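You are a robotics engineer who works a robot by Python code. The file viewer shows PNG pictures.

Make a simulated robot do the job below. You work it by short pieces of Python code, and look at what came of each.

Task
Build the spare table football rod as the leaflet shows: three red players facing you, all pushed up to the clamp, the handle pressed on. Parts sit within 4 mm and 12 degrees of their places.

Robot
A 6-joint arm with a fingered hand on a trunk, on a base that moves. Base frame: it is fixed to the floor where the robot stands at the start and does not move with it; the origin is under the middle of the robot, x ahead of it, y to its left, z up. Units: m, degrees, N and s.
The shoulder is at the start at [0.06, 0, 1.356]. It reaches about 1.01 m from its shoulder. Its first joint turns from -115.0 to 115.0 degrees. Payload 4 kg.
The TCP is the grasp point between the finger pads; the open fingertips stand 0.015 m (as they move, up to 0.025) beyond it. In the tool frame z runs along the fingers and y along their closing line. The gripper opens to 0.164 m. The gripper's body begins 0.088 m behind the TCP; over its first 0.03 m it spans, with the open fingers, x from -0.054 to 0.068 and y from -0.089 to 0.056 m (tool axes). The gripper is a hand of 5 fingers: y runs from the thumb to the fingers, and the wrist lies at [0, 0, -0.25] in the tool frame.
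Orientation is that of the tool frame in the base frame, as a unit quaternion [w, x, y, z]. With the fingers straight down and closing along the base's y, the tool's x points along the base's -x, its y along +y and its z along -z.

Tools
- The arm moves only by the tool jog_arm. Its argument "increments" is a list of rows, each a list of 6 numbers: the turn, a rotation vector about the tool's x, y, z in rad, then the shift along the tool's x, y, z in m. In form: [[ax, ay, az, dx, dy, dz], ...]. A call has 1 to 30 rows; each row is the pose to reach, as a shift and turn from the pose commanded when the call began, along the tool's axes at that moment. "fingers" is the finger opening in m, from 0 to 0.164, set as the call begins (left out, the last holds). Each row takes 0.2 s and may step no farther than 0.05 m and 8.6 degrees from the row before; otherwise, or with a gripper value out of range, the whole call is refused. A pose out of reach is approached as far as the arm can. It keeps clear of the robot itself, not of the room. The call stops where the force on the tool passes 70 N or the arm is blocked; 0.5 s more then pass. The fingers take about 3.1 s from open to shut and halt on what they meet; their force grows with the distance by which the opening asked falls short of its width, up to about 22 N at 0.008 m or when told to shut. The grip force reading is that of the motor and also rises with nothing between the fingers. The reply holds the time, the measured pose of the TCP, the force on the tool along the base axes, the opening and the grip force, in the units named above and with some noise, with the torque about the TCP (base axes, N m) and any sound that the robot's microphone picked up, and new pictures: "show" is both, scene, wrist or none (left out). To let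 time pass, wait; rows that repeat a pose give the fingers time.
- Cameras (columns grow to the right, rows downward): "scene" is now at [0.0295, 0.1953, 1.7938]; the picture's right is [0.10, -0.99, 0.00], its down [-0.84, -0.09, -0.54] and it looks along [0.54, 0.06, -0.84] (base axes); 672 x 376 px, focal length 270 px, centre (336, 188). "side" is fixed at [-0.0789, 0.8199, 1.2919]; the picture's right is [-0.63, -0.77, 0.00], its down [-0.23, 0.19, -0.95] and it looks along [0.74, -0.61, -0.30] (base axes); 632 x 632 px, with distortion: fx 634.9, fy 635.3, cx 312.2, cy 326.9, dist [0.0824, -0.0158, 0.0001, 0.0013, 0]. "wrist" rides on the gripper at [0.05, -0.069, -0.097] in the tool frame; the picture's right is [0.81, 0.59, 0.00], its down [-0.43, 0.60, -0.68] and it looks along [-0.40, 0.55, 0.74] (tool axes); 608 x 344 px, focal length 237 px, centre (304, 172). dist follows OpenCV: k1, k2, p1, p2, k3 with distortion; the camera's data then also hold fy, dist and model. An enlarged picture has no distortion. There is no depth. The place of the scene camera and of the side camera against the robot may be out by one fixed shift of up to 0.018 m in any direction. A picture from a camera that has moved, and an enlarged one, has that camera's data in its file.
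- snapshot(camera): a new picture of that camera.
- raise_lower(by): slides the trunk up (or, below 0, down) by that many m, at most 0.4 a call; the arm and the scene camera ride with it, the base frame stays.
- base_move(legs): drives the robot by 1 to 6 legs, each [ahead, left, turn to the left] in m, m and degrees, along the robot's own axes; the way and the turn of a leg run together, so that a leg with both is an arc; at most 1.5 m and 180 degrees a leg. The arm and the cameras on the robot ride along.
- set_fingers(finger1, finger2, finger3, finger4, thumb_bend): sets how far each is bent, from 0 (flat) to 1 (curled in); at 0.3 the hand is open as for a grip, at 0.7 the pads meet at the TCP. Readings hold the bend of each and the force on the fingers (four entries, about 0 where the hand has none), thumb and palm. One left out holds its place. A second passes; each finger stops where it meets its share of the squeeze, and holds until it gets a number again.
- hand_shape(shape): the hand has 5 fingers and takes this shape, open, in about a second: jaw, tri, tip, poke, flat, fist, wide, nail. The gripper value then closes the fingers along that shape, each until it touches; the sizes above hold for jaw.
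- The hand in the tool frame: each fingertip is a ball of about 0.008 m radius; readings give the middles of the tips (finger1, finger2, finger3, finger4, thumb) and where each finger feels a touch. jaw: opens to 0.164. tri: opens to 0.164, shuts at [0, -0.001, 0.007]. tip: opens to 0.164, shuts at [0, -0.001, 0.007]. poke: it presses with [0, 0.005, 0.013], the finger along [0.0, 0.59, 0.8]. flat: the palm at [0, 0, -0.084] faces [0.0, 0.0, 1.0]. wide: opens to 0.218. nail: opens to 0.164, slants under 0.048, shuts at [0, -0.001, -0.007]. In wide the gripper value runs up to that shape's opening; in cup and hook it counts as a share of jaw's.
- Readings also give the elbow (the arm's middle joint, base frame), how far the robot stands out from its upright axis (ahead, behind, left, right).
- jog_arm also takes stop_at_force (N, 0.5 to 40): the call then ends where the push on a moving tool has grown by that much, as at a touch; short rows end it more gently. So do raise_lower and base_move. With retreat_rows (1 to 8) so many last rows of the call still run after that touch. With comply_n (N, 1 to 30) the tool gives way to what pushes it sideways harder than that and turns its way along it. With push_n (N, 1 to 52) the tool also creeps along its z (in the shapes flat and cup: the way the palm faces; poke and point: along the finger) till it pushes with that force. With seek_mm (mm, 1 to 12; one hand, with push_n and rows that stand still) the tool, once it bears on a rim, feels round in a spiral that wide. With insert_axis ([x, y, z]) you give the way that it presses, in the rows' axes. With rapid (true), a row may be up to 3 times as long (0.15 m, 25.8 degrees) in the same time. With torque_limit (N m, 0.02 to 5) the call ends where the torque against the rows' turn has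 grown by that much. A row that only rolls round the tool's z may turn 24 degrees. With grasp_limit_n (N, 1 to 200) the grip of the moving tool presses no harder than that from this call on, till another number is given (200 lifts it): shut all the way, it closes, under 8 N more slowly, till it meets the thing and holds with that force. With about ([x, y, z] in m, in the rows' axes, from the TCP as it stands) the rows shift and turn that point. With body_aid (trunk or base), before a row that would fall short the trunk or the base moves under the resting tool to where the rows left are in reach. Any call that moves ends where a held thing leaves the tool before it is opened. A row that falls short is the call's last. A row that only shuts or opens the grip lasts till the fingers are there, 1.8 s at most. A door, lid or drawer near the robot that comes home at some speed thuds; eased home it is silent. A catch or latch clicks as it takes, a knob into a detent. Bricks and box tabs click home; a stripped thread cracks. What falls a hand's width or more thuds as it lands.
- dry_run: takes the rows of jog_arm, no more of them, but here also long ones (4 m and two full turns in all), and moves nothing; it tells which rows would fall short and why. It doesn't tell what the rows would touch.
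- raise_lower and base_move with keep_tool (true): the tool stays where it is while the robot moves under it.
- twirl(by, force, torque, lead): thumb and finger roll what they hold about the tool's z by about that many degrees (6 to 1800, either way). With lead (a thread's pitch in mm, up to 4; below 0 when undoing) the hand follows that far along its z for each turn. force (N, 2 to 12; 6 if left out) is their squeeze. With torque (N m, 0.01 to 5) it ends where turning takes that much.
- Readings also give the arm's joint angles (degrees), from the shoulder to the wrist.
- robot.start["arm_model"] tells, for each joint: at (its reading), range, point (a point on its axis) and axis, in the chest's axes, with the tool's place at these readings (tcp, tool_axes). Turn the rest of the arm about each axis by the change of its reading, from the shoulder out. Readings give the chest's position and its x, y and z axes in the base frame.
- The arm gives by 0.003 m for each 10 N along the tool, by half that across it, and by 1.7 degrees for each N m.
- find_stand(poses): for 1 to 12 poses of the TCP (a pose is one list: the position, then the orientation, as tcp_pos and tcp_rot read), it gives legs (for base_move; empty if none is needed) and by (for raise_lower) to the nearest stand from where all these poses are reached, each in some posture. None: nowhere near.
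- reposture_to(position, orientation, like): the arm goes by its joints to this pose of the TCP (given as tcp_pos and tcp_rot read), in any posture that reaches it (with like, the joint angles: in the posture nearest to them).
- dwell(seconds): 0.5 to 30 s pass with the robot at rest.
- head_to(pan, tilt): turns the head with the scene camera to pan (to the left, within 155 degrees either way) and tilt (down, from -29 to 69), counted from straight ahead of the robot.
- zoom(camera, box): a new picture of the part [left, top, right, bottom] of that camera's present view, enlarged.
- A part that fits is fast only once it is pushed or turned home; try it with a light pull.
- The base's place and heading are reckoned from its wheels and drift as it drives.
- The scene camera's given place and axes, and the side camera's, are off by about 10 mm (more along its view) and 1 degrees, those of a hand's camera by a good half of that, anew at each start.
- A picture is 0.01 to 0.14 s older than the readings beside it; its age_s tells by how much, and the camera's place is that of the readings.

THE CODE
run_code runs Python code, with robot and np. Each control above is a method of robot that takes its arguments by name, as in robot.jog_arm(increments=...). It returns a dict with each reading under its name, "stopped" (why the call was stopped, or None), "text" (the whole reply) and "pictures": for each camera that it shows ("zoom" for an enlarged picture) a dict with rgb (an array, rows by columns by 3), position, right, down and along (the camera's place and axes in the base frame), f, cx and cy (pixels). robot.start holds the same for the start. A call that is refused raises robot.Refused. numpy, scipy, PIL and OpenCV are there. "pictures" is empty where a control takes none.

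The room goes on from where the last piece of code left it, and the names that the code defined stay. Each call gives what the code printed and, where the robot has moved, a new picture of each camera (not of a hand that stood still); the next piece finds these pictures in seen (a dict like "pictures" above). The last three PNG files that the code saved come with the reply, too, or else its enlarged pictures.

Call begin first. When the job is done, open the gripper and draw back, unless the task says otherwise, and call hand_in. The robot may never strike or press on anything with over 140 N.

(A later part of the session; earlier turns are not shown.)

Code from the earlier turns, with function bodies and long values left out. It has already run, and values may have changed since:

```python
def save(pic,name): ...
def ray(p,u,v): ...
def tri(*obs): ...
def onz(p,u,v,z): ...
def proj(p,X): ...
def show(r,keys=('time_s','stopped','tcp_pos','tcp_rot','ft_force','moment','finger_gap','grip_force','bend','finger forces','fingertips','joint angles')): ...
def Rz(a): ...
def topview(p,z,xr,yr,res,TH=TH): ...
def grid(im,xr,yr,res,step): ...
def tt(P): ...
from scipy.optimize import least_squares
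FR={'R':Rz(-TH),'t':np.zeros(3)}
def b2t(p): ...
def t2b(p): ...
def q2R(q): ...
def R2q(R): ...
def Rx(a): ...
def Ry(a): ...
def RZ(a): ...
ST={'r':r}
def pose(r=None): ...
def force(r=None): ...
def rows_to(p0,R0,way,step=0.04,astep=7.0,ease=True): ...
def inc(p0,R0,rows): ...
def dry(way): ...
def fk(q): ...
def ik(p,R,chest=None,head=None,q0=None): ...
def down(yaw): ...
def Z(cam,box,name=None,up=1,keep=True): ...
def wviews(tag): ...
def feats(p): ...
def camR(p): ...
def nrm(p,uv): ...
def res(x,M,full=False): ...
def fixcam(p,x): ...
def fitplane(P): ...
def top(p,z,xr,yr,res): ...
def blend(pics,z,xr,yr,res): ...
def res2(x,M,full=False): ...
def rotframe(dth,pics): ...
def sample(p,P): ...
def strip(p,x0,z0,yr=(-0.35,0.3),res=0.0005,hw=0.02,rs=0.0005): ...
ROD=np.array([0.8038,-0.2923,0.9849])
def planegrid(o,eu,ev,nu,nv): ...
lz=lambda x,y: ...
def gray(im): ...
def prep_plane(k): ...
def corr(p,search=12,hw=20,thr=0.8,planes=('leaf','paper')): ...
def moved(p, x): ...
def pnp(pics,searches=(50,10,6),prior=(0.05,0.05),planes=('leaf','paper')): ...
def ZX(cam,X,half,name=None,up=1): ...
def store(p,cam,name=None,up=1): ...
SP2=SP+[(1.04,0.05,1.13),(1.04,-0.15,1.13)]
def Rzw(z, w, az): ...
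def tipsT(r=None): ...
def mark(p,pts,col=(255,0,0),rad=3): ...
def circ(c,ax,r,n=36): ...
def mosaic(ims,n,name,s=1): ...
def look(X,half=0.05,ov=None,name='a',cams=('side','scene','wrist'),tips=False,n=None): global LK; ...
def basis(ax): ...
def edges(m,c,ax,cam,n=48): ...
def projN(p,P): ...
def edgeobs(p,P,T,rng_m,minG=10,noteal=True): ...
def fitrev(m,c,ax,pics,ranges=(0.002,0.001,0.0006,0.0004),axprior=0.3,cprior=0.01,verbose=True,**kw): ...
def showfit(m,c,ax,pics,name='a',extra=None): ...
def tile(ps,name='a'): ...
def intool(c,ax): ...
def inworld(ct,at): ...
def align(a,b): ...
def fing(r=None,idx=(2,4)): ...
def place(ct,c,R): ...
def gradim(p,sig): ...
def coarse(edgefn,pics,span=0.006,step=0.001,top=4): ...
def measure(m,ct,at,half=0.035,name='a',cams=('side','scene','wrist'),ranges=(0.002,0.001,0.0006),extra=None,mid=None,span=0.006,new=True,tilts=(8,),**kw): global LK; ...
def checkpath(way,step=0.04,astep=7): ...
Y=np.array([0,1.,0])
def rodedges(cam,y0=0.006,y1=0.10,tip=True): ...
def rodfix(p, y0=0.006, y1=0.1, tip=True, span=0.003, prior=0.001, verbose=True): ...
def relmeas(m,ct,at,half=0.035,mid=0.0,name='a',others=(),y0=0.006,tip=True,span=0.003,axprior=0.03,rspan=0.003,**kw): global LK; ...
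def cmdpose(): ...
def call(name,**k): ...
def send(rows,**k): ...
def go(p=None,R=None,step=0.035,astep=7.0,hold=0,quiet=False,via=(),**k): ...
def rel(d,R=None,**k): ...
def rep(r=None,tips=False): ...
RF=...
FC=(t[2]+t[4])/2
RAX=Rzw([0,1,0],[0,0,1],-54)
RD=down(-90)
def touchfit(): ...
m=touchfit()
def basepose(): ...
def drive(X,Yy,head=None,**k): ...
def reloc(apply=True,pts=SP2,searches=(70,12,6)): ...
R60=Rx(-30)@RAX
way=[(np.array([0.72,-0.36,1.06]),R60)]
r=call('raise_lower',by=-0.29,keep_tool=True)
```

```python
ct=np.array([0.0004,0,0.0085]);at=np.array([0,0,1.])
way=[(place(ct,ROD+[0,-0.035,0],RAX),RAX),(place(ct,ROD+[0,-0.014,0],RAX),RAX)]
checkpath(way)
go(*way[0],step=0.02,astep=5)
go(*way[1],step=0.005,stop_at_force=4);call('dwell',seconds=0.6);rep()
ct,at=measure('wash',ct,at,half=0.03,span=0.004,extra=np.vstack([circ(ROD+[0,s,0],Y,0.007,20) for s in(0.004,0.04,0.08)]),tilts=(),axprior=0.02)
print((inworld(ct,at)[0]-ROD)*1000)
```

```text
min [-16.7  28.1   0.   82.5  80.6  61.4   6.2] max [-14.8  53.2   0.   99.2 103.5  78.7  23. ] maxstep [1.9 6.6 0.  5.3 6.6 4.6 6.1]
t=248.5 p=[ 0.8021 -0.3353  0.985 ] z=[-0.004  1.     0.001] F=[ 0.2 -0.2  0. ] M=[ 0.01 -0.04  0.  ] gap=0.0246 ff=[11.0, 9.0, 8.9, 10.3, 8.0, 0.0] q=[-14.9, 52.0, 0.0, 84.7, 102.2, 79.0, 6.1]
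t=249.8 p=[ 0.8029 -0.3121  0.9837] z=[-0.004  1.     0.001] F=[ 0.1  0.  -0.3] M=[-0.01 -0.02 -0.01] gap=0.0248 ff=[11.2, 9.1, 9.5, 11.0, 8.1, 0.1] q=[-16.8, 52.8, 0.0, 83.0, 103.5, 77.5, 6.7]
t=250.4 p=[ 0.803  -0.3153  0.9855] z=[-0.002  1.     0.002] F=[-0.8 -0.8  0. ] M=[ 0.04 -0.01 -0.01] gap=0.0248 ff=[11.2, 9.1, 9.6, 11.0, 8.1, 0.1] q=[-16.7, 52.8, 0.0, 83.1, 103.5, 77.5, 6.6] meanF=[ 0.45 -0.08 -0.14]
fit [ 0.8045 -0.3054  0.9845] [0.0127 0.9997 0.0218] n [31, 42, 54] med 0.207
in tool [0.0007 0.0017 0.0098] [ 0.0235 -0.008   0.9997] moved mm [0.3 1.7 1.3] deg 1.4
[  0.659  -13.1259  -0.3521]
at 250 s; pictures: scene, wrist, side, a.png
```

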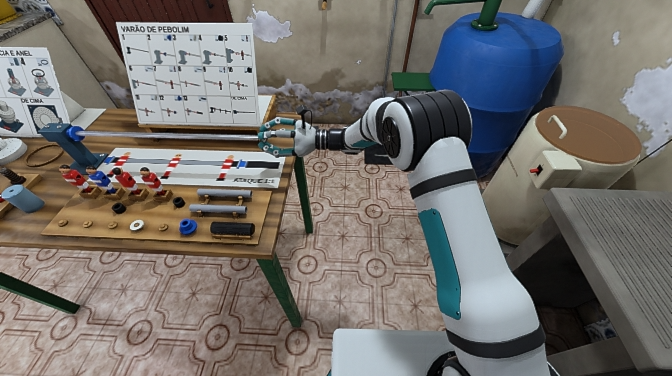

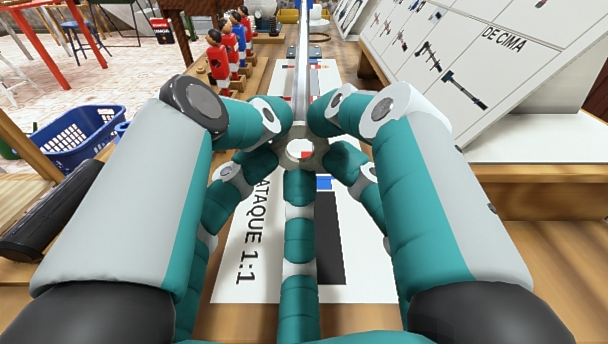

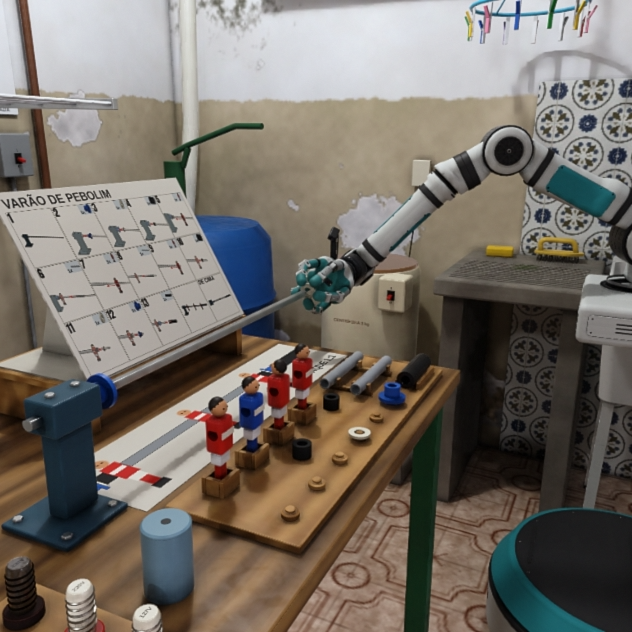

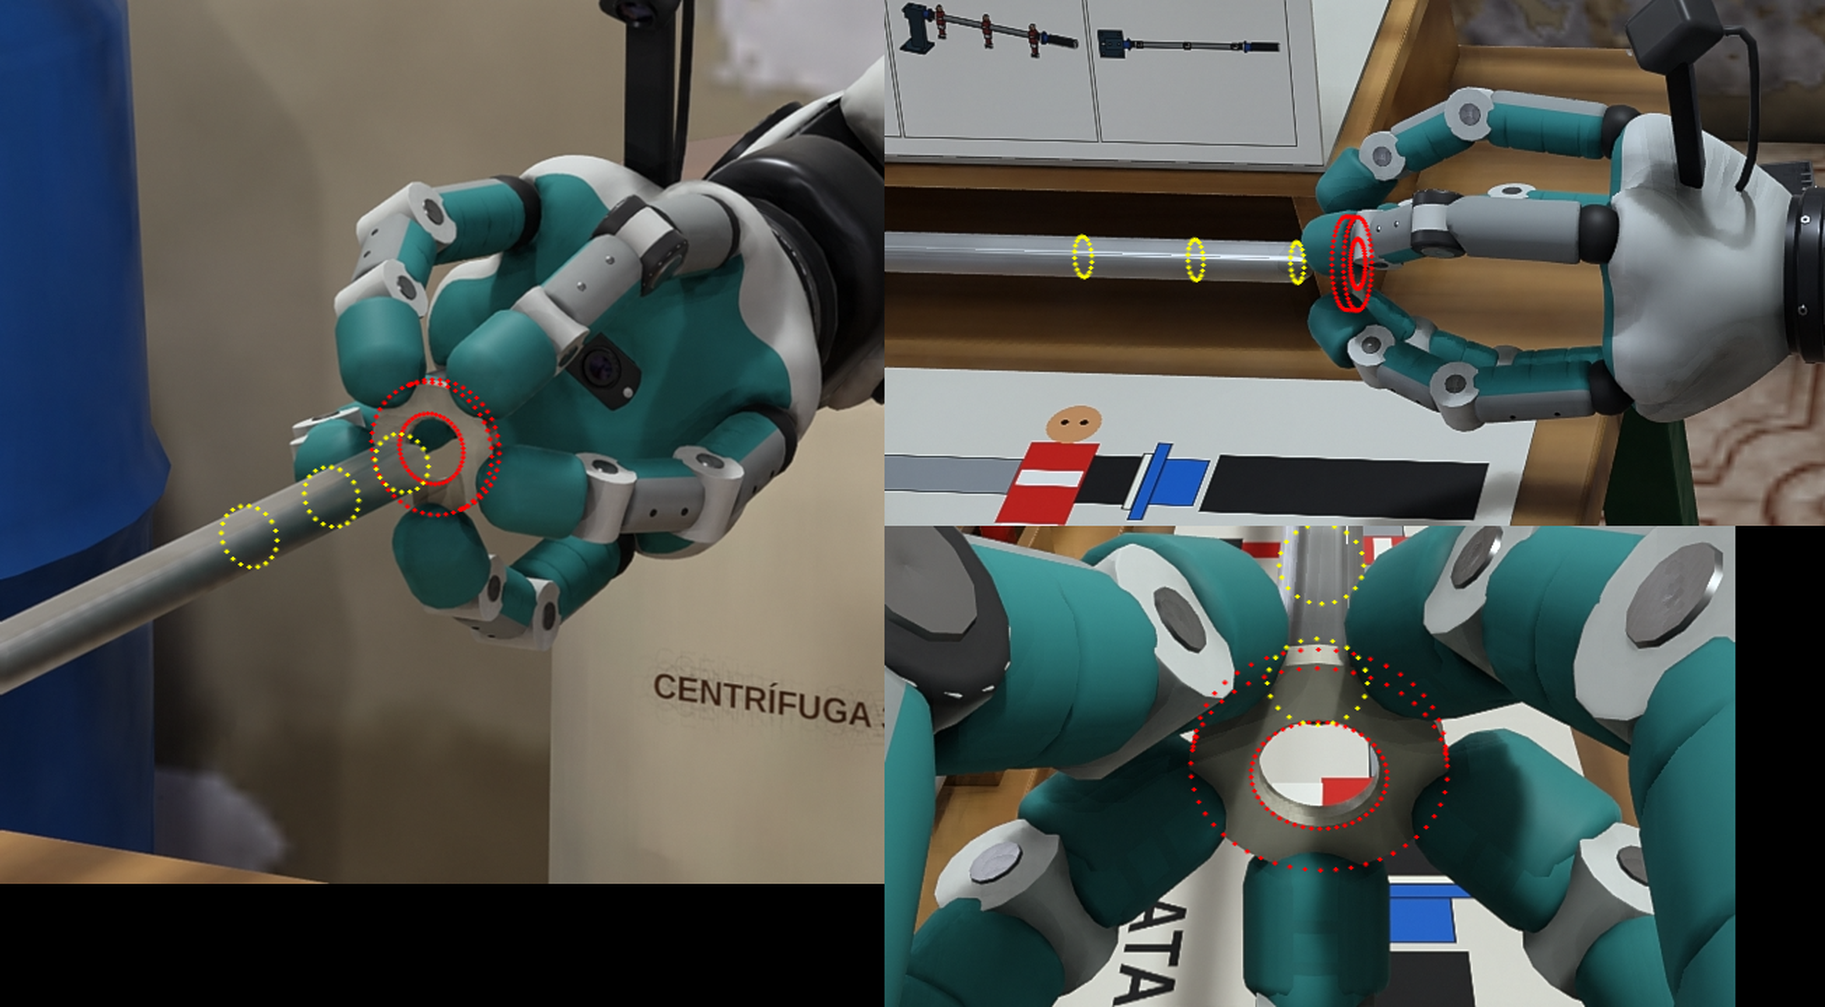

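```python
rel([-0.0008,0.008,0.0004],step=0.003,stop_at_force=5)
if not ST['r']['stopped']: rel([0,0.018,0],step=0.002,stop_at_force=5)
if not ST['r']['stopped']: rel([0,0.045,0],step=0.004,stop_at_force=5)
call('dwell',seconds=0.6);rep()
look(pose()[0],0.05)
```

```text
t=251.5 p=[ 0.8029 -0.307   0.9854] z=[-0.002  1.     0.002] F=[ 0.2 -0.6  0.4] M=[-0.   -0.03  0.  ] gap=0.0248 ff=[11.3, 9.0, 9.5, 11.0, 8.0, 0.0] q=[-17.4, 52.9, 0.0, 82.7, 103.9, 76.9, 6.8]
t=254.0 p=[ 0.8029 -0.2884  0.9863] z=[-0.001  1.     0.   ] F=[ 1.1 -0.2 -0.9] M=[-0.01 -0.    0.01] gap=0.0248 ff=[10.8, 9.2, 10.4, 10.4, 8.9, 0.0] q=[-19.0, 53.8, 0.0, 81.0, 104.9, 75.6, 7.3]
t=256.8 p=[ 0.8024 -0.244   0.9862] z=[-0.002  1.     0.002] F=[-0.9 -0.8 -0.2] M=[0.   0.   0.01] gap=0.0264 ff=[11.1, 9.5, 9.9, 11.3, 8.7, 0.0] q=[-22.7, 56.2, 0.0, 76.2, 107.1, 72.5, 8.9]
t=257.4 p=[ 0.8023 -0.2441  0.986 ] z=[-0.002  1.     0.002] F=[0.3 1.2 0.5] M=[-0.03  0.01  0.  ] gap=0.0264 ff=[11.2, 9.6, 9.9, 11.3, 8.8, 0.1] q=[-22.7, 56.2, 0.0, 76.3, 107.1, 72.5, 8.9] meanF=[-0.22  0.07  0.07]
at 257 s; pictures: scene, wrist, side, a.png
```

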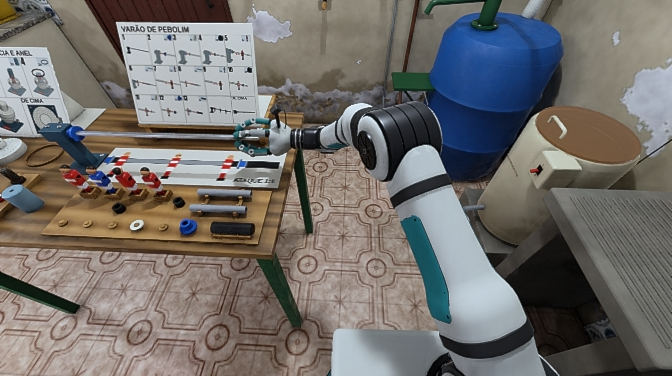

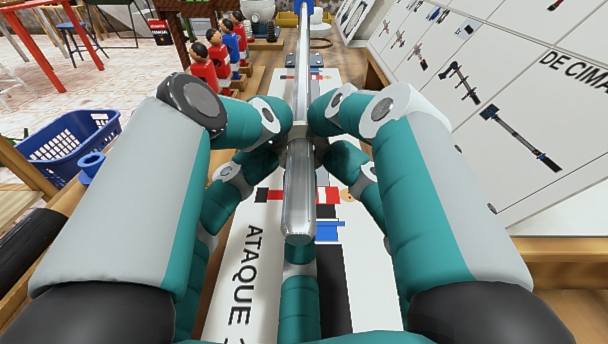

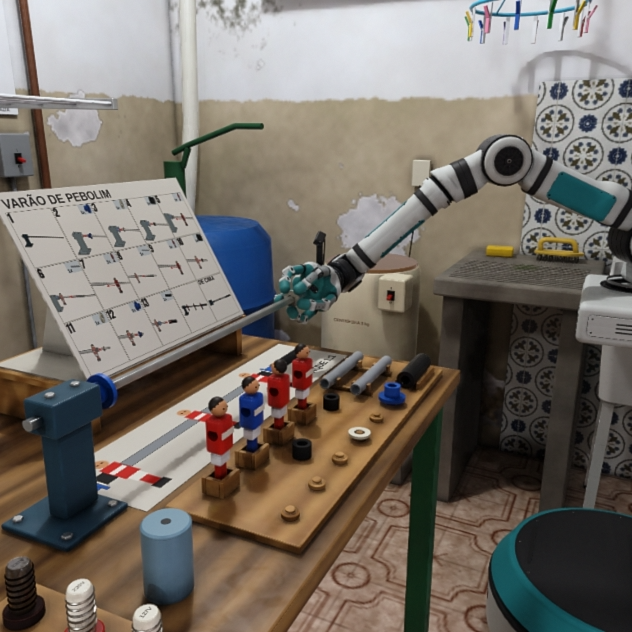

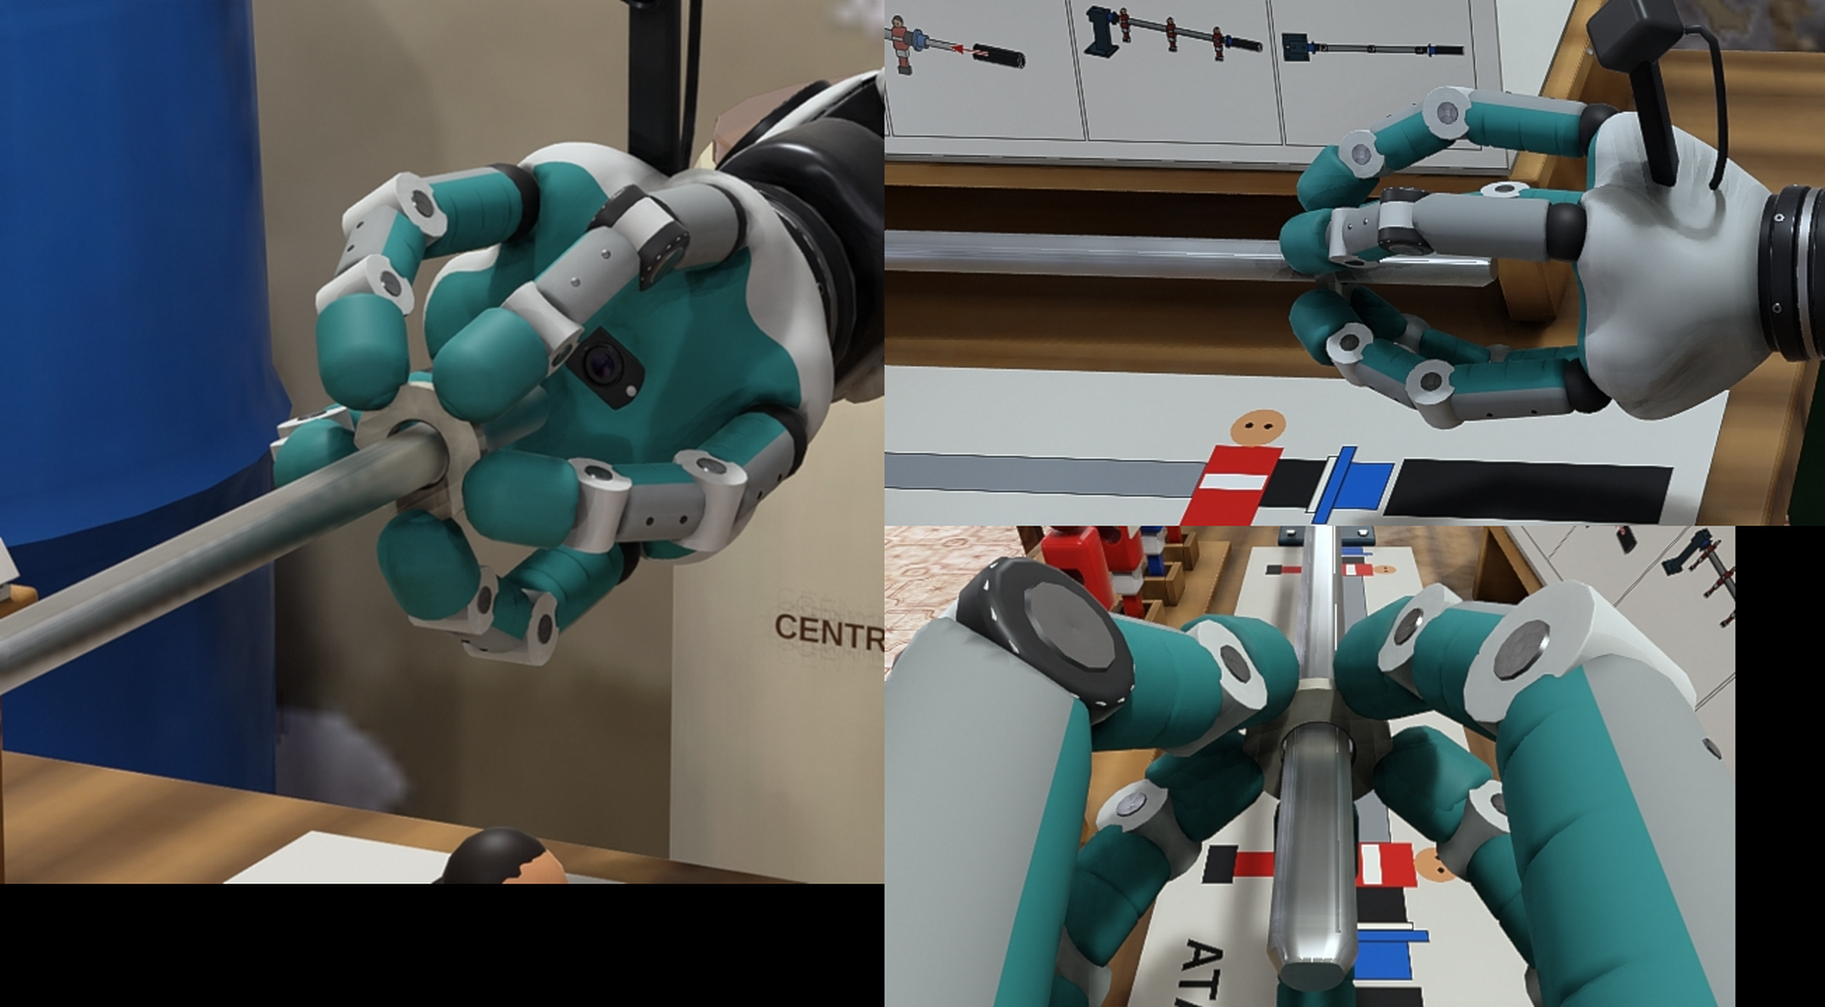

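```python
def release_axial(gap=0.052):
    go(hold=4,fingers=gap);call('dwell',seconds=0.8);rep()
    p,R=cmdpose();go([p[0],-0.335,p[2]],R,step=0.005,stop_at_force=4)
def B_to_A(y=-0.105):
    go([0.72,-0.36,1.07],R60,step=0.03,astep=6)
    call('raise_lower',by=float(1.356-b2t(ST['r']['chest position'])[2]),keep_tool=True);rep()
    go([0.62,-0.31,1.10],down(-54),step=0.03,astep=6)
    drive(0.15,-0.45,keep_tool=True);drive(0.16,y,keep_tool=True);reloc()
def A_to_B():
    go([0.62,-0.31,1.10],down(-54),step=0.03,astep=6)
    drive(0.15,-0.45,keep_tool=True);drive(0.16,-0.765,keep_tool=True)
    go([0.72,-0.36,1.06],R60,step=0.03,astep=6)
    call('raise_lower',by=float(1.066-b2t(ST['r']['chest position'])[2]),keep_tool=True);rep();reloc()
release_axial()
look([0.8038,-0.24,0.985],0.04,name='b',cams=('side','scene'))
B_to_A()
look([0.8038,-0.24,0.985],0.04,cams=('side','scene'))
```

```text
t=259.6 p=[ 0.8023 -0.2441  0.986 ] z=[-0.002  1.     0.002] F=[-0.4  0.2 -0.9] M=[ 0.03  0.01 -0.02] gap=0.0524 ff=[0.1, 0.0, 0.0, 0.1, 0.0, 0.0] q=[-22.7, 56.2, 0.0, 76.3, 107.1, 72.5, 8.9] meanF=[ 0.1   0.05 -0.11]
t=260.4 p=[ 0.8023 -0.2441  0.986 ] z=[-0.002  1.     0.002] F=[-0.3  0.3  0.7] M=[-0.01  0.04 -0.01] gap=0.0524 ff=[0.1, 0.0, 0.0, 0.0, 0.0, 0.1] q=[-22.7, 56.2, 0.0, 76.3, 107.1, 72.5, 8.9] meanF=[0.18 0.23 0.27]
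t=264.7 p=[ 0.8028 -0.335   0.9845] z=[-0.001  1.     0.   ] F=[0.4 0.1 0.9] M=[-0.   -0.01 -0.01] gap=0.0524 ff=[0.1, 0.1, 0.0, 0.1, 0.0, 0.1] q=[-15.0, 51.9, 0.0, 84.9, 102.3, 78.8, 6.1]
t=266.4 p=[ 0.7194 -0.3603  1.0693] z=[ 0.007  0.865 -0.502] F=[-0.2  0.8 -0.2] M=[ 0.03  0.02 -0.02] gap=0.0524 ff=[0.1, 0.1, 0.0, 0.0, 0.0, 0.0] q=[-18.5, 21.8, 0.0, 100.5, 72.2, 58.2, 32.0]
t=271.1 p=[ 0.7197 -0.3594  1.0691] z=[ 0.005  0.865 -0.502] F=[ 0.8 -0.  -0.4] M=[-0.01 -0.   -0.01] gap=0.0524 ff=[0.0, 0.0, 0.0, 0.0, 0.1, 0.1] q=[-18.5, 52.9, 0.0, 98.9, 92.2, 54.2, -3.3]
t=275.0 p=[ 0.6187 -0.3109  1.1007] z=[ 0.  0. -1.] F=[-0.3  0.5  0.4] M=[-0.04 -0.04  0.  ] gap=0.0524 ff=[0.1, 0.1, 0.0, 0.0, 0.1, 0.0] q=[-46.5, 42.5, 0.0, 88.0, 0.2, 49.4, 11.9]
t=281.7 p=[ 0.6166 -0.3115  1.1024] z=[-0.002  0.001 -1.   ] F=[ 0.1  0.2 -0.3] M=[-0.    0.02 -0.05] gap=0.0524 ff=[0.1, 0.0, 0.0, 0.1, 0.1, 0.0] q=[-16.5, 22.5, 0.0, 123.0, 0.3, 34.6, -18.0]
base [ 0.1444 -0.4527  1.9255]
t=289.3 p=[ 0.6173 -0.3133  1.1031] z=[-0.003  0.003 -1.   ] F=[-1.1 -0.2  0.6] M=[-0.02  0.02  0.03] gap=0.0524 ff=[0.0, 0.0, 0.0, 0.1, 0.0, 0.0] q=[30.4, 23.3, 0.0, 121.2, 0.3, 35.5, -64.9]
base [ 0.1607 -0.0977  1.7255]
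reloc n 503 med mm 0.02 shift mm [5.2 2.4] yaw -0.127
base [ 0.1662 -0.0943  1.5985]
at 290 s; pictures: scene, wrist, side, b.png, a.png
```

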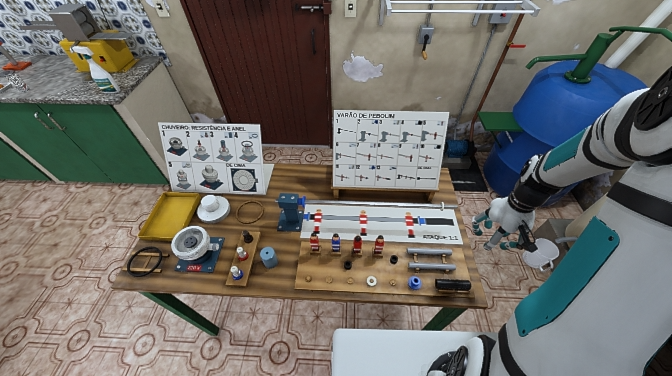

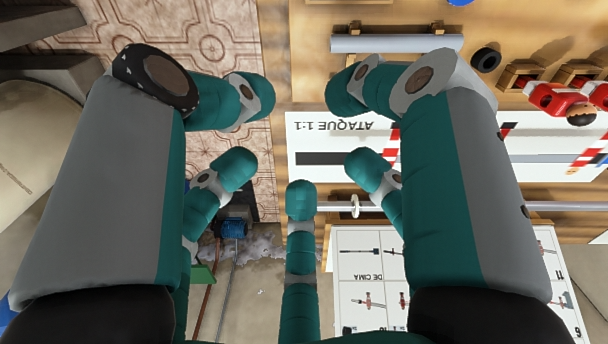

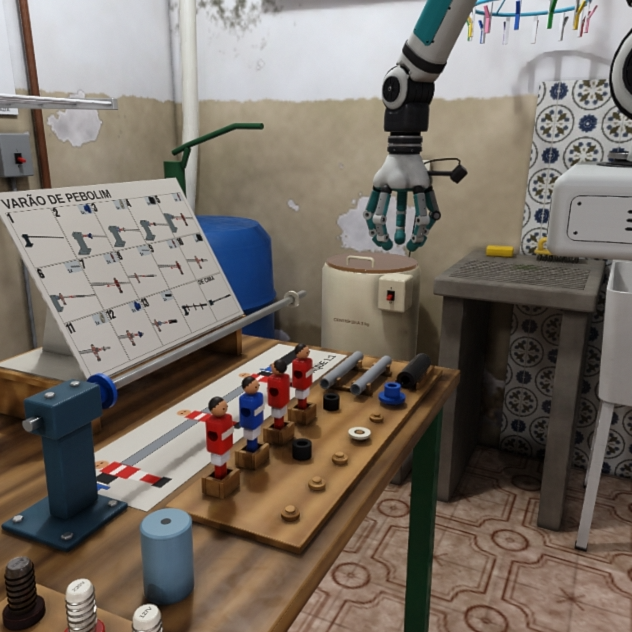

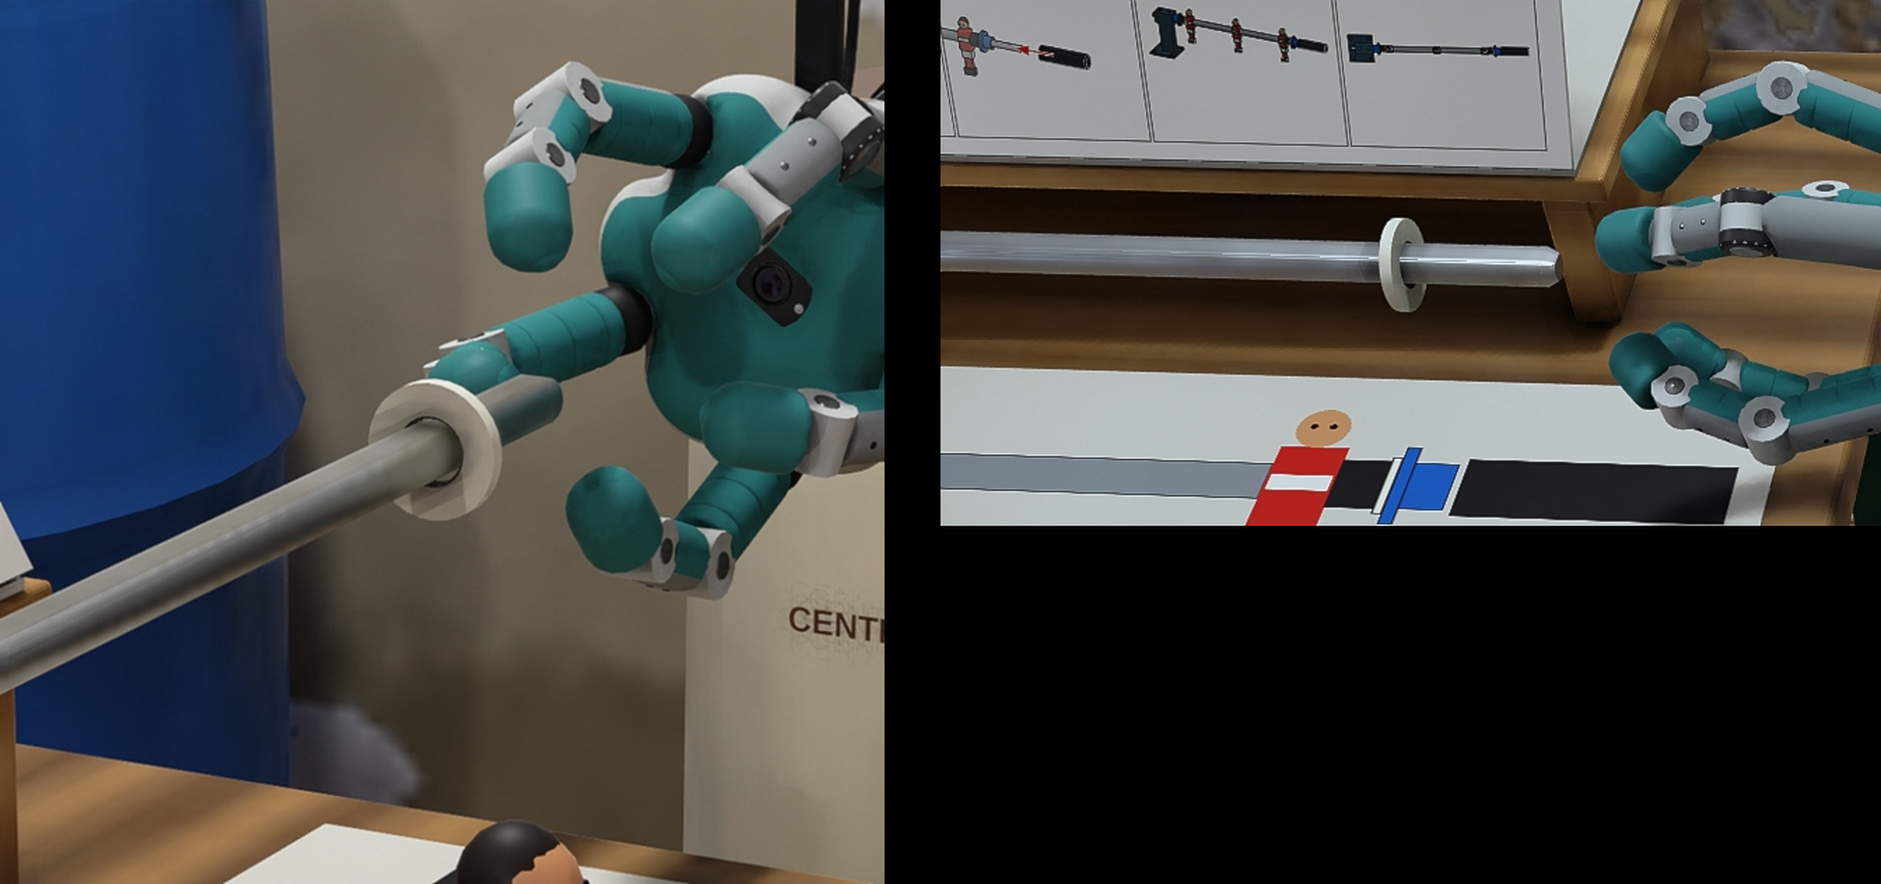

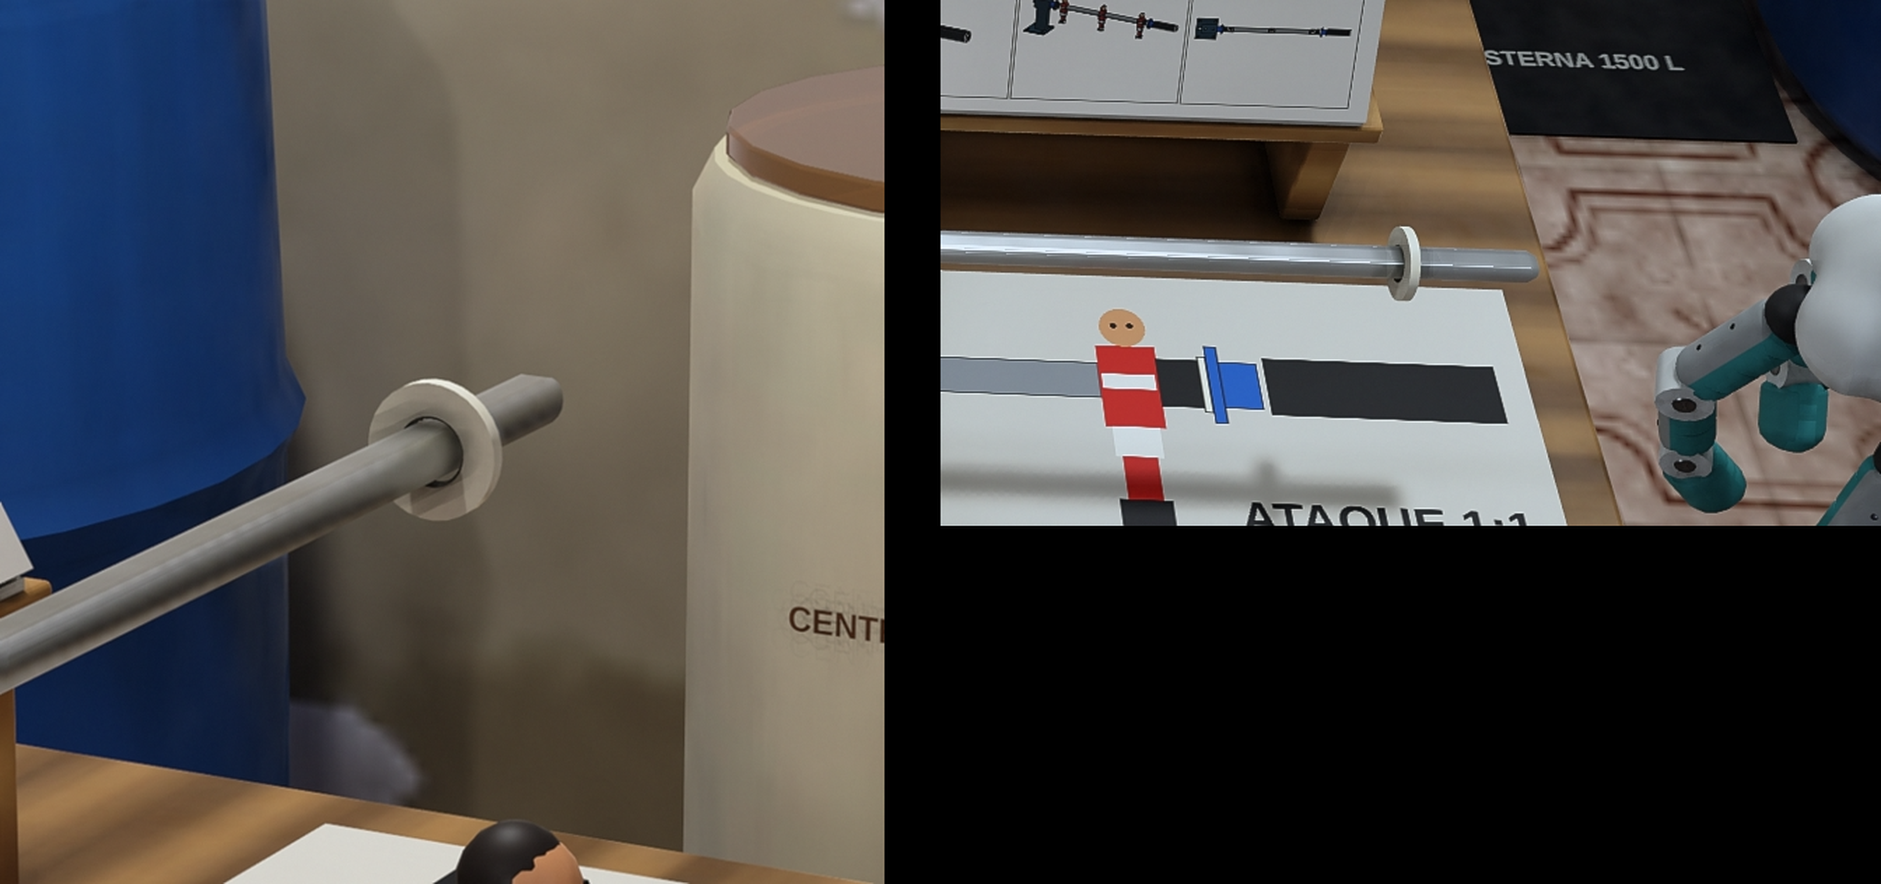

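```python
def makefork(b=0.657):
    global FC
    call('hand_shape',shape='jaw');call('dwell',seconds=0.6)
    call('set_fingers',finger4=1.0,finger1=0.36,finger2=0.36);call('dwell',seconds=1.0)
    call('set_fingers',thumb_bend=b,finger3=b);call('dwell',seconds=1.0)
    t=np.array(ST['r']['fingertips']);FC=(t[2]+t[4])/2;print('fork',FC,np.linalg.norm(t[2]-t[4]).round(4),ST['r']['bend'])
def forkpush(y0,yend,f=3):
    go(place(FC,[0.8038,y0,1.06],RF),RF)
    r=go(place(FC,[0.8038,y0,1.01],RF),RF,step=0.02)
    r=go(place(FC,[0.8038,y0,0.9855],RF),RF,step=0.004,stop_at_force=3)
    if r['stopped']: return
    ys=list(np.arange(y0+0.13,yend-0.06,0.13))+[yend-0.02]
    for y in ys:
        r=go(place(FC,[0.8035,y,0.9855],RF),RF,step=0.005,stop_at_force=4)
        if r['stopped']: return
    go(place(FC,[0.8035,yend+0.01,0.9855],RF),RF,step=0.002,stop_at_force=f)
    print('fork at',(pose()[0]+pose()[1]@FC))
def forkaway():
    p,R=cmdpose()
    for i in range(2):
        r=go([p[0],p[1]-0.012,p[2]],R,step=0.004,quiet=True)
        if not r['stopped']: break
    rel([0,0,0.09],step=0.02)
makefork()
forkpush(-0.275,0.2475)
rep(tips=True)
look([0.8038,0.255,0.99],0.04,tips=True)
```

```text
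fork [-0.0144  0.0106  0.011 ] 0.0666 [0.36, 0.36, 0.48, 0.81, 0.65]
t=299.2 p=[ 0.7883 -0.2644  1.0703] z=[-0.003  0.    -1.   ] F=[0.1 0.4 0.5] M=[ 0.01 -0.   -0.02] gap=0.0592 ff=[0.0, 0.0, 0.0, 0.1, 0.1, 0.0] q=[18.3, 42.8, 0.0, 92.8, 0.0, 44.3, -34.8]
t=300.3 p=[ 0.7882 -0.2645  1.0203] z=[ 0.003 -0.003 -1.   ] F=[ 0.4 -0.5 -0.2] M=[ 0.01  0.03 -0.02] gap=0.0592 ff=[0.1, 0.0, 0.0, 0.0, 0.0, 0.0] q=[18.3, 48.2, 0.0, 91.9, 0.1, 39.5, -34.8]
t=302.1 p=[ 0.7895 -0.2648  1.005 ] z=[ 0.003 -0.003 -1.   ] F=[ 0.6 -0.8  1.8] M=[-0.   -0.03  0.  ] gap=0.0592 ff=[0.1, 0.1, 2.0, 0.1, 0.0, 0.1] q=[18.3, 50.0, 0.0, 91.2, 0.1, 38.4, -34.8]
  STOPPED: stopped in row 7: the force on the tool changed by as much as was asked; the commanded pose now lies on the row's line, as far along as the tool got
  stopped in row 7: the force on the tool changed by as much as was asked; the commanded pose now lies on the row's line, as far along as the tool got
t=302.1 p=[ 0.7895 -0.2648  1.005 ] z=[ 0.003 -0.003 -1.   ] F=[ 0.6 -0.8  1.8] M=[-0.   -0.03  0.  ] gap=0.0592 ff=[0.1, 0.1, 2.0, 0.1, 0.0, 0.1] q=[18.3, 50.0, 0.0, 91.2, 0.1, 38.4, -34.8]
  STOPPED: stopped in row 7: the force on the tool changed by as much as was asked; the commanded pose now lies on the row's line, as far along as the tool got
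  bend=[0.36, 0.36, 0.65, 1.0, 0.65] tips=[[0.0743, -0.0237, 0.0068], [0.0451, 0.0634, 0.0069], [-0.0099, 0.015, 0.0066], [0.0193, 0.0074, -0.0465], [-0.0003, -0.0188, 0.0073]] touch=[None, None, [-0.0099, 0.0135, 0.016], None, None]
  stopped in row 7: the force on the tool changed by as much as was asked; the commanded pose now lies on the row's line, as far along as the tool got
at 302 s; pictures: scene, wrist, side, a.png
```

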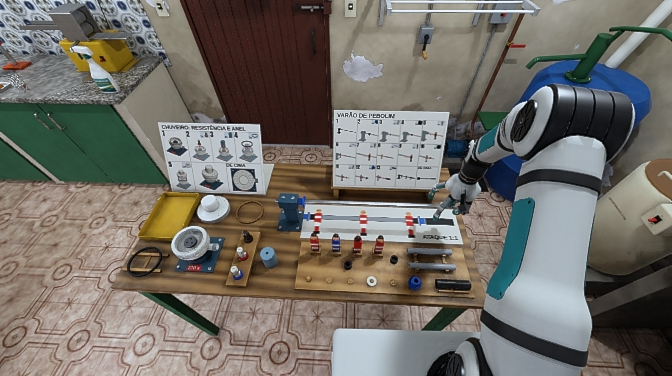

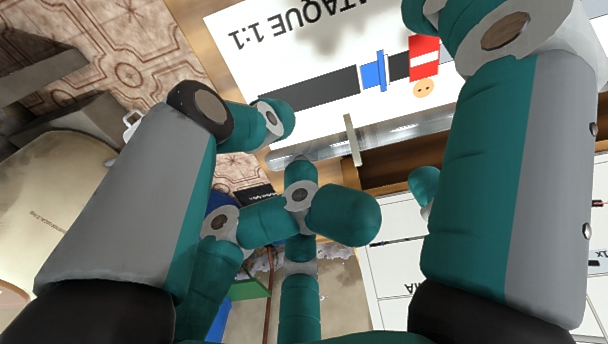

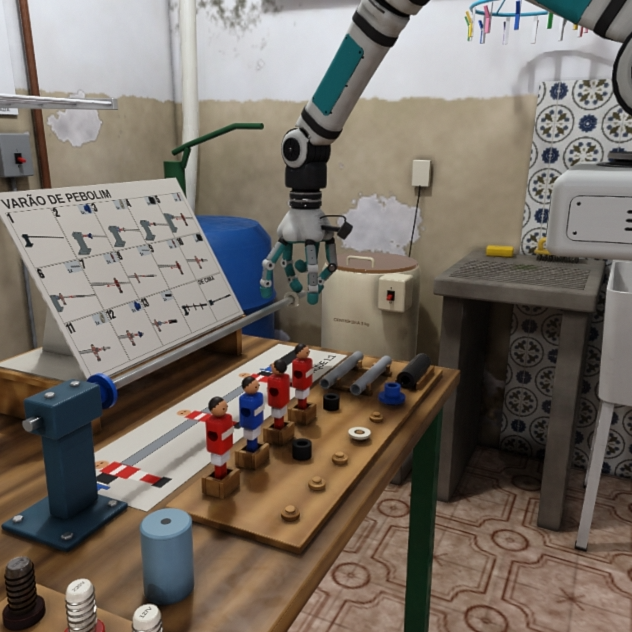

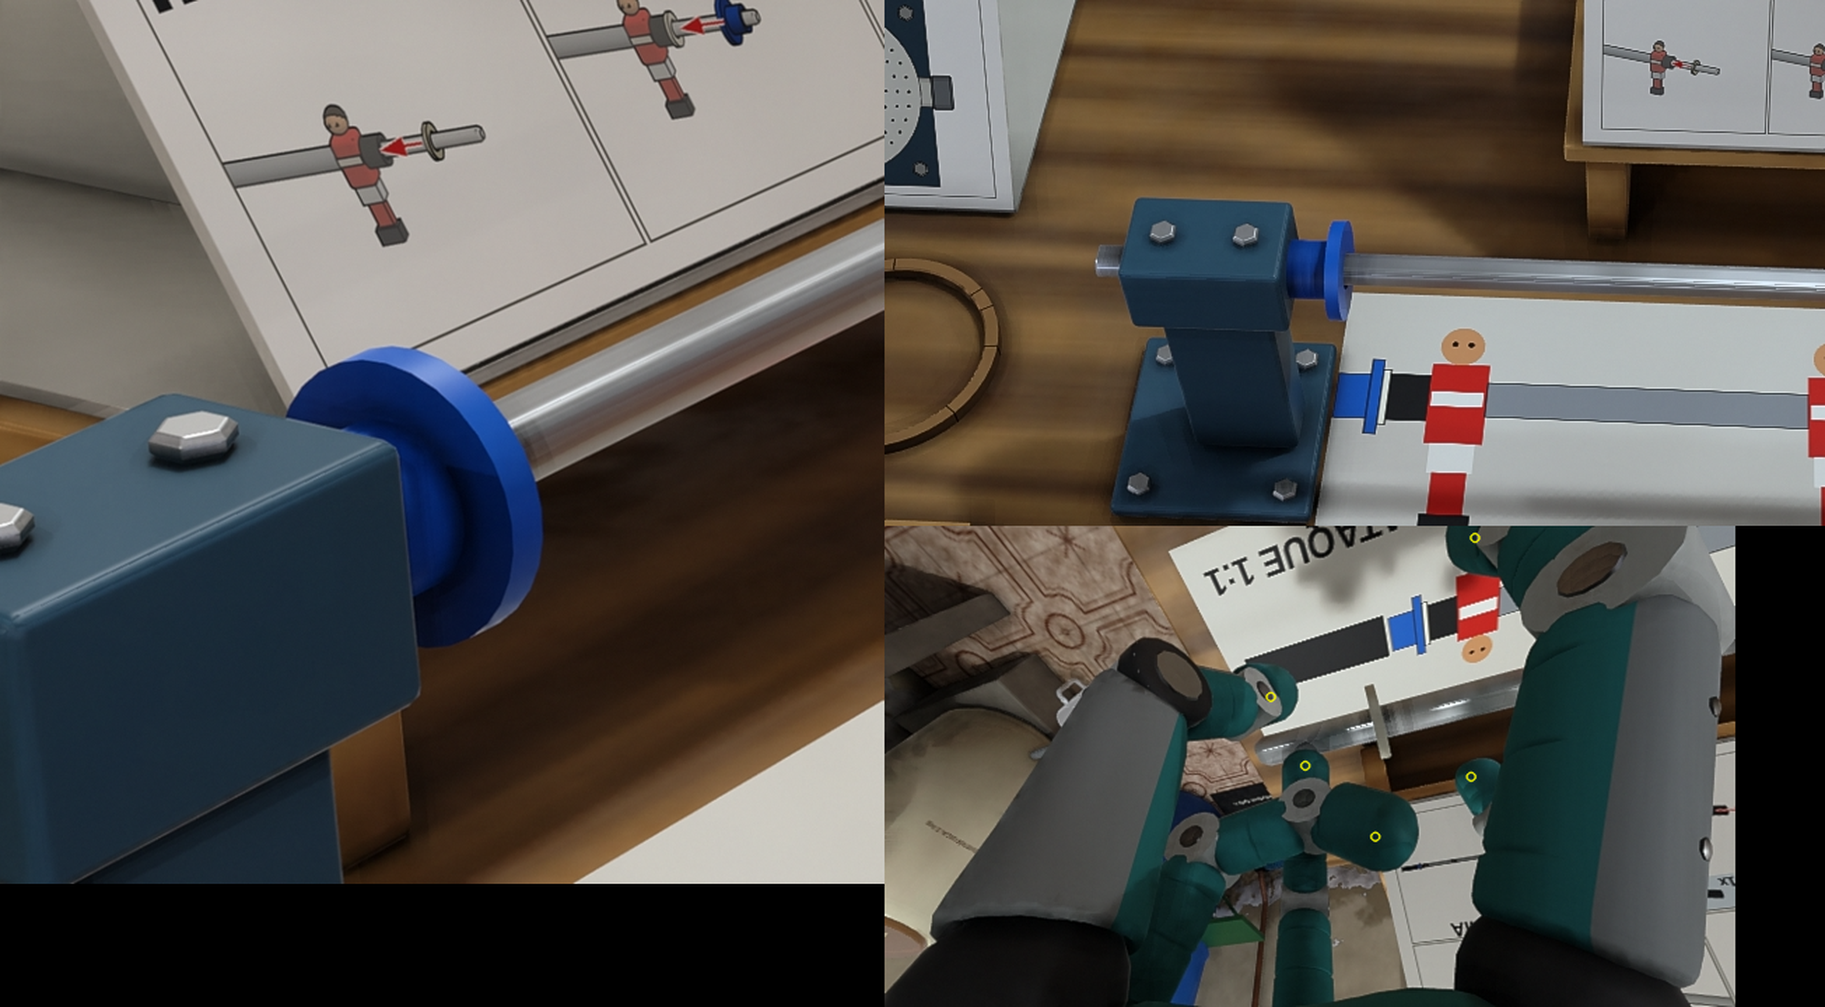

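```python
def settle(n=10):
    last=None
    for i in range(n):
        t=np.array(call('dwell',seconds=0.6)['fingertips'])
        if last is not None and np.abs(t-last).max()<0.0004: break
        last=t
def makefork(b=0.657):
    global FC
    call('hand_shape',shape='jaw');settle()
    call('set_fingers',finger4=1.0,finger1=0.36,finger2=0.36);settle()
    call('set_fingers',thumb_bend=b,finger3=b);settle()
    t=np.array(ST['r']['fingertips']);FC=(t[2]+t[4])/2;print('fork',FC,np.linalg.norm(t[2]-t[4]).round(4),ST['r']['bend'])
rel([0,0,0.02],step=0.005);settle()
t=np.array(ST['r']['fingertips']);FC=(t[2]+t[4])/2;print('fork',FC,np.linalg.norm(t[2]-t[4]).round(4),ST['r']['bend'])
forkpush(-0.27,0.2475)
rep(tips=True)
look([0.8038,0.255,0.99],0.04,tips=True)
```

```text
t=303.5 p=[ 0.7878 -0.2652  1.0253] z=[ 0.003 -0.003 -1.   ] F=[-0.  -0.3  0.5] M=[ 0.04 -0.01 -0.02] gap=0.0592 ff=[0.1, 0.0, 0.0, 0.0, 0.0, 0.0] q=[18.3, 47.7, 0.0, 91.9, 0.1, 40.0, -34.9]
fork [-0.0057 -0.0025  0.0072] 0.0345 [0.36, 0.36, 0.65, 1.0, 0.65]
t=305.4 p=[ 0.8047 -0.2628  1.0675] z=[ 0.003 -0.003 -1.   ] F=[ 0.  -0.2 -0.2] M=[ 0.01  0.03 -0.03] gap=0.0592 ff=[0.0, 0.0, 0.1, 0.1, 0.0, 0.1] q=[17.8, 44.8, 0.0, 89.5, 0.0, 45.4, -34.3]
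t=306.5 p=[ 0.8036 -0.2626  1.0174] z=[-0.004 -0.001 -1.   ] F=[-0.4  0.2  0.1] M=[-0.01  0.02  0.03] gap=0.0592 ff=[0.0, 0.0, 0.1, 0.0, 0.0, 0.0] q=[17.7, 50.4, 0.0, 88.1, 0.0, 41.3, -33.7]
t=308.2 p=[ 0.8045 -0.2644  0.992 ] z=[-0.004 -0.001 -1.   ] F=[-0.6 -0.3  0.2] M=[ 0.    0.01 -0.01] gap=0.0592 ff=[0.1, 0.1, 0.0, 0.0, 0.0, 0.0] q=[17.8, 53.3, 0.0, 86.9, 0.0, 39.5, -33.8]
t=314.5 p=[ 0.8047 -0.1324  0.9944] z=[-0.007  0.002 -1.   ] F=[ 0.6 -0.9  0.3] M=[ 0.01  0.03 -0.04] gap=0.0592 ff=[0.0, 0.0, 0.0, 0.0, 0.0, 0.1] q=[5.3, 50.6, 0.0, 92.3, 0.4, 37.0, -21.9]
t=320.1 p=[ 0.8041 -0.0035  0.9945] z=[-0.007  0.002 -1.   ] F=[ 0.7 -0.1 -0.2] M=[ 0.01 -0.    0.02] gap=0.0592 ff=[0.1, 0.0, 0.0, 0.0, 0.0, 0.0] q=[-7.6, 51.3, 0.0, 90.9, 0.3, 37.7, -9.0]
t=325.8 p=[0.8049 0.1259 0.9936] z=[ 0.003  0.003 -1.   ] F=[-0.6 -0.6  0.5] M=[ 0.01 -0.04 -0.03] gap=0.0592 ff=[0.0, 0.0, 0.0, 0.0, 0.0, 0.0] q=[-19.7, 55.2, 0.0, 83.0, 0.0, 41.3, 3.4]
t=330.6 p=[0.8043 0.2322 0.9928] z=[ 0.003  0.003 -1.   ] F=[0.6 0.3 0.6] M=[0.   0.   0.02] gap=0.0592 ff=[0.0, 0.0, 0.1, 0.0, 0.0, 0.0] q=[-28.4, 61.6, 0.0, 70.0, -0.1, 47.9, 12.2]
t=333.9 p=[0.8039 0.2542 0.9934] z=[ 0.003 -0.    -1.   ] F=[ 0.3 -2.2  1. ] M=[-0.01 -0.02  0.03] gap=0.0592 ff=[0.1, 0.0, 0.1, 0.0, 2.0, 0.0] q=[-30.0, 63.2, 0.0, 66.7, -0.2, 49.6, 13.7]
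  STOPPED: stopped in row 14: the force on the tool changed by as much as was asked; the commanded pose now lies on the row's line, as far along as the tool got
  stopped in row 14: the force on the tool changed by as much as was asked; the commanded pose now lies on the row's line, as far along as the tool got
fork at [0.8034 0.2479 0.9861]
t=333.9 p=[0.8039 0.2542 0.9934] z=[ 0.003 -0.    -1.   ] F=[ 0.3 -2.2  1. ] M=[-0.01 -0.02  0.03] gap=0.0592 ff=[0.1, 0.0, 0.1, 0.0, 2.0, 0.0] q=[-30.0, 63.2, 0.0, 66.7, -0.2, 49.6, 13.7]
  STOPPED: stopped in row 14: the force on the tool changed by as much as was asked; the commanded pose now lies on the row's line, as far along as the tool got
  bend=[0.36, 0.36, 0.64, 1.0, 0.66] tips=[[0.0743, -0.0237, 0.0068], [0.0451, 0.0634, 0.0069], [-0.0114, 0.0158, 0.0071], [0.0193, 0.0074, -0.0465], [-0.0003, -0.0188, 0.0073]] touch=[None, None, None, None, [0.0063, -0.0147, 0.0083]]
  stopped in row 14: the force on the tool changed by as much as was asked; the commanded pose now lies on the row's line, as far along as the tool got
at 334 s; pictures: scene, wrist, side, a.png
```

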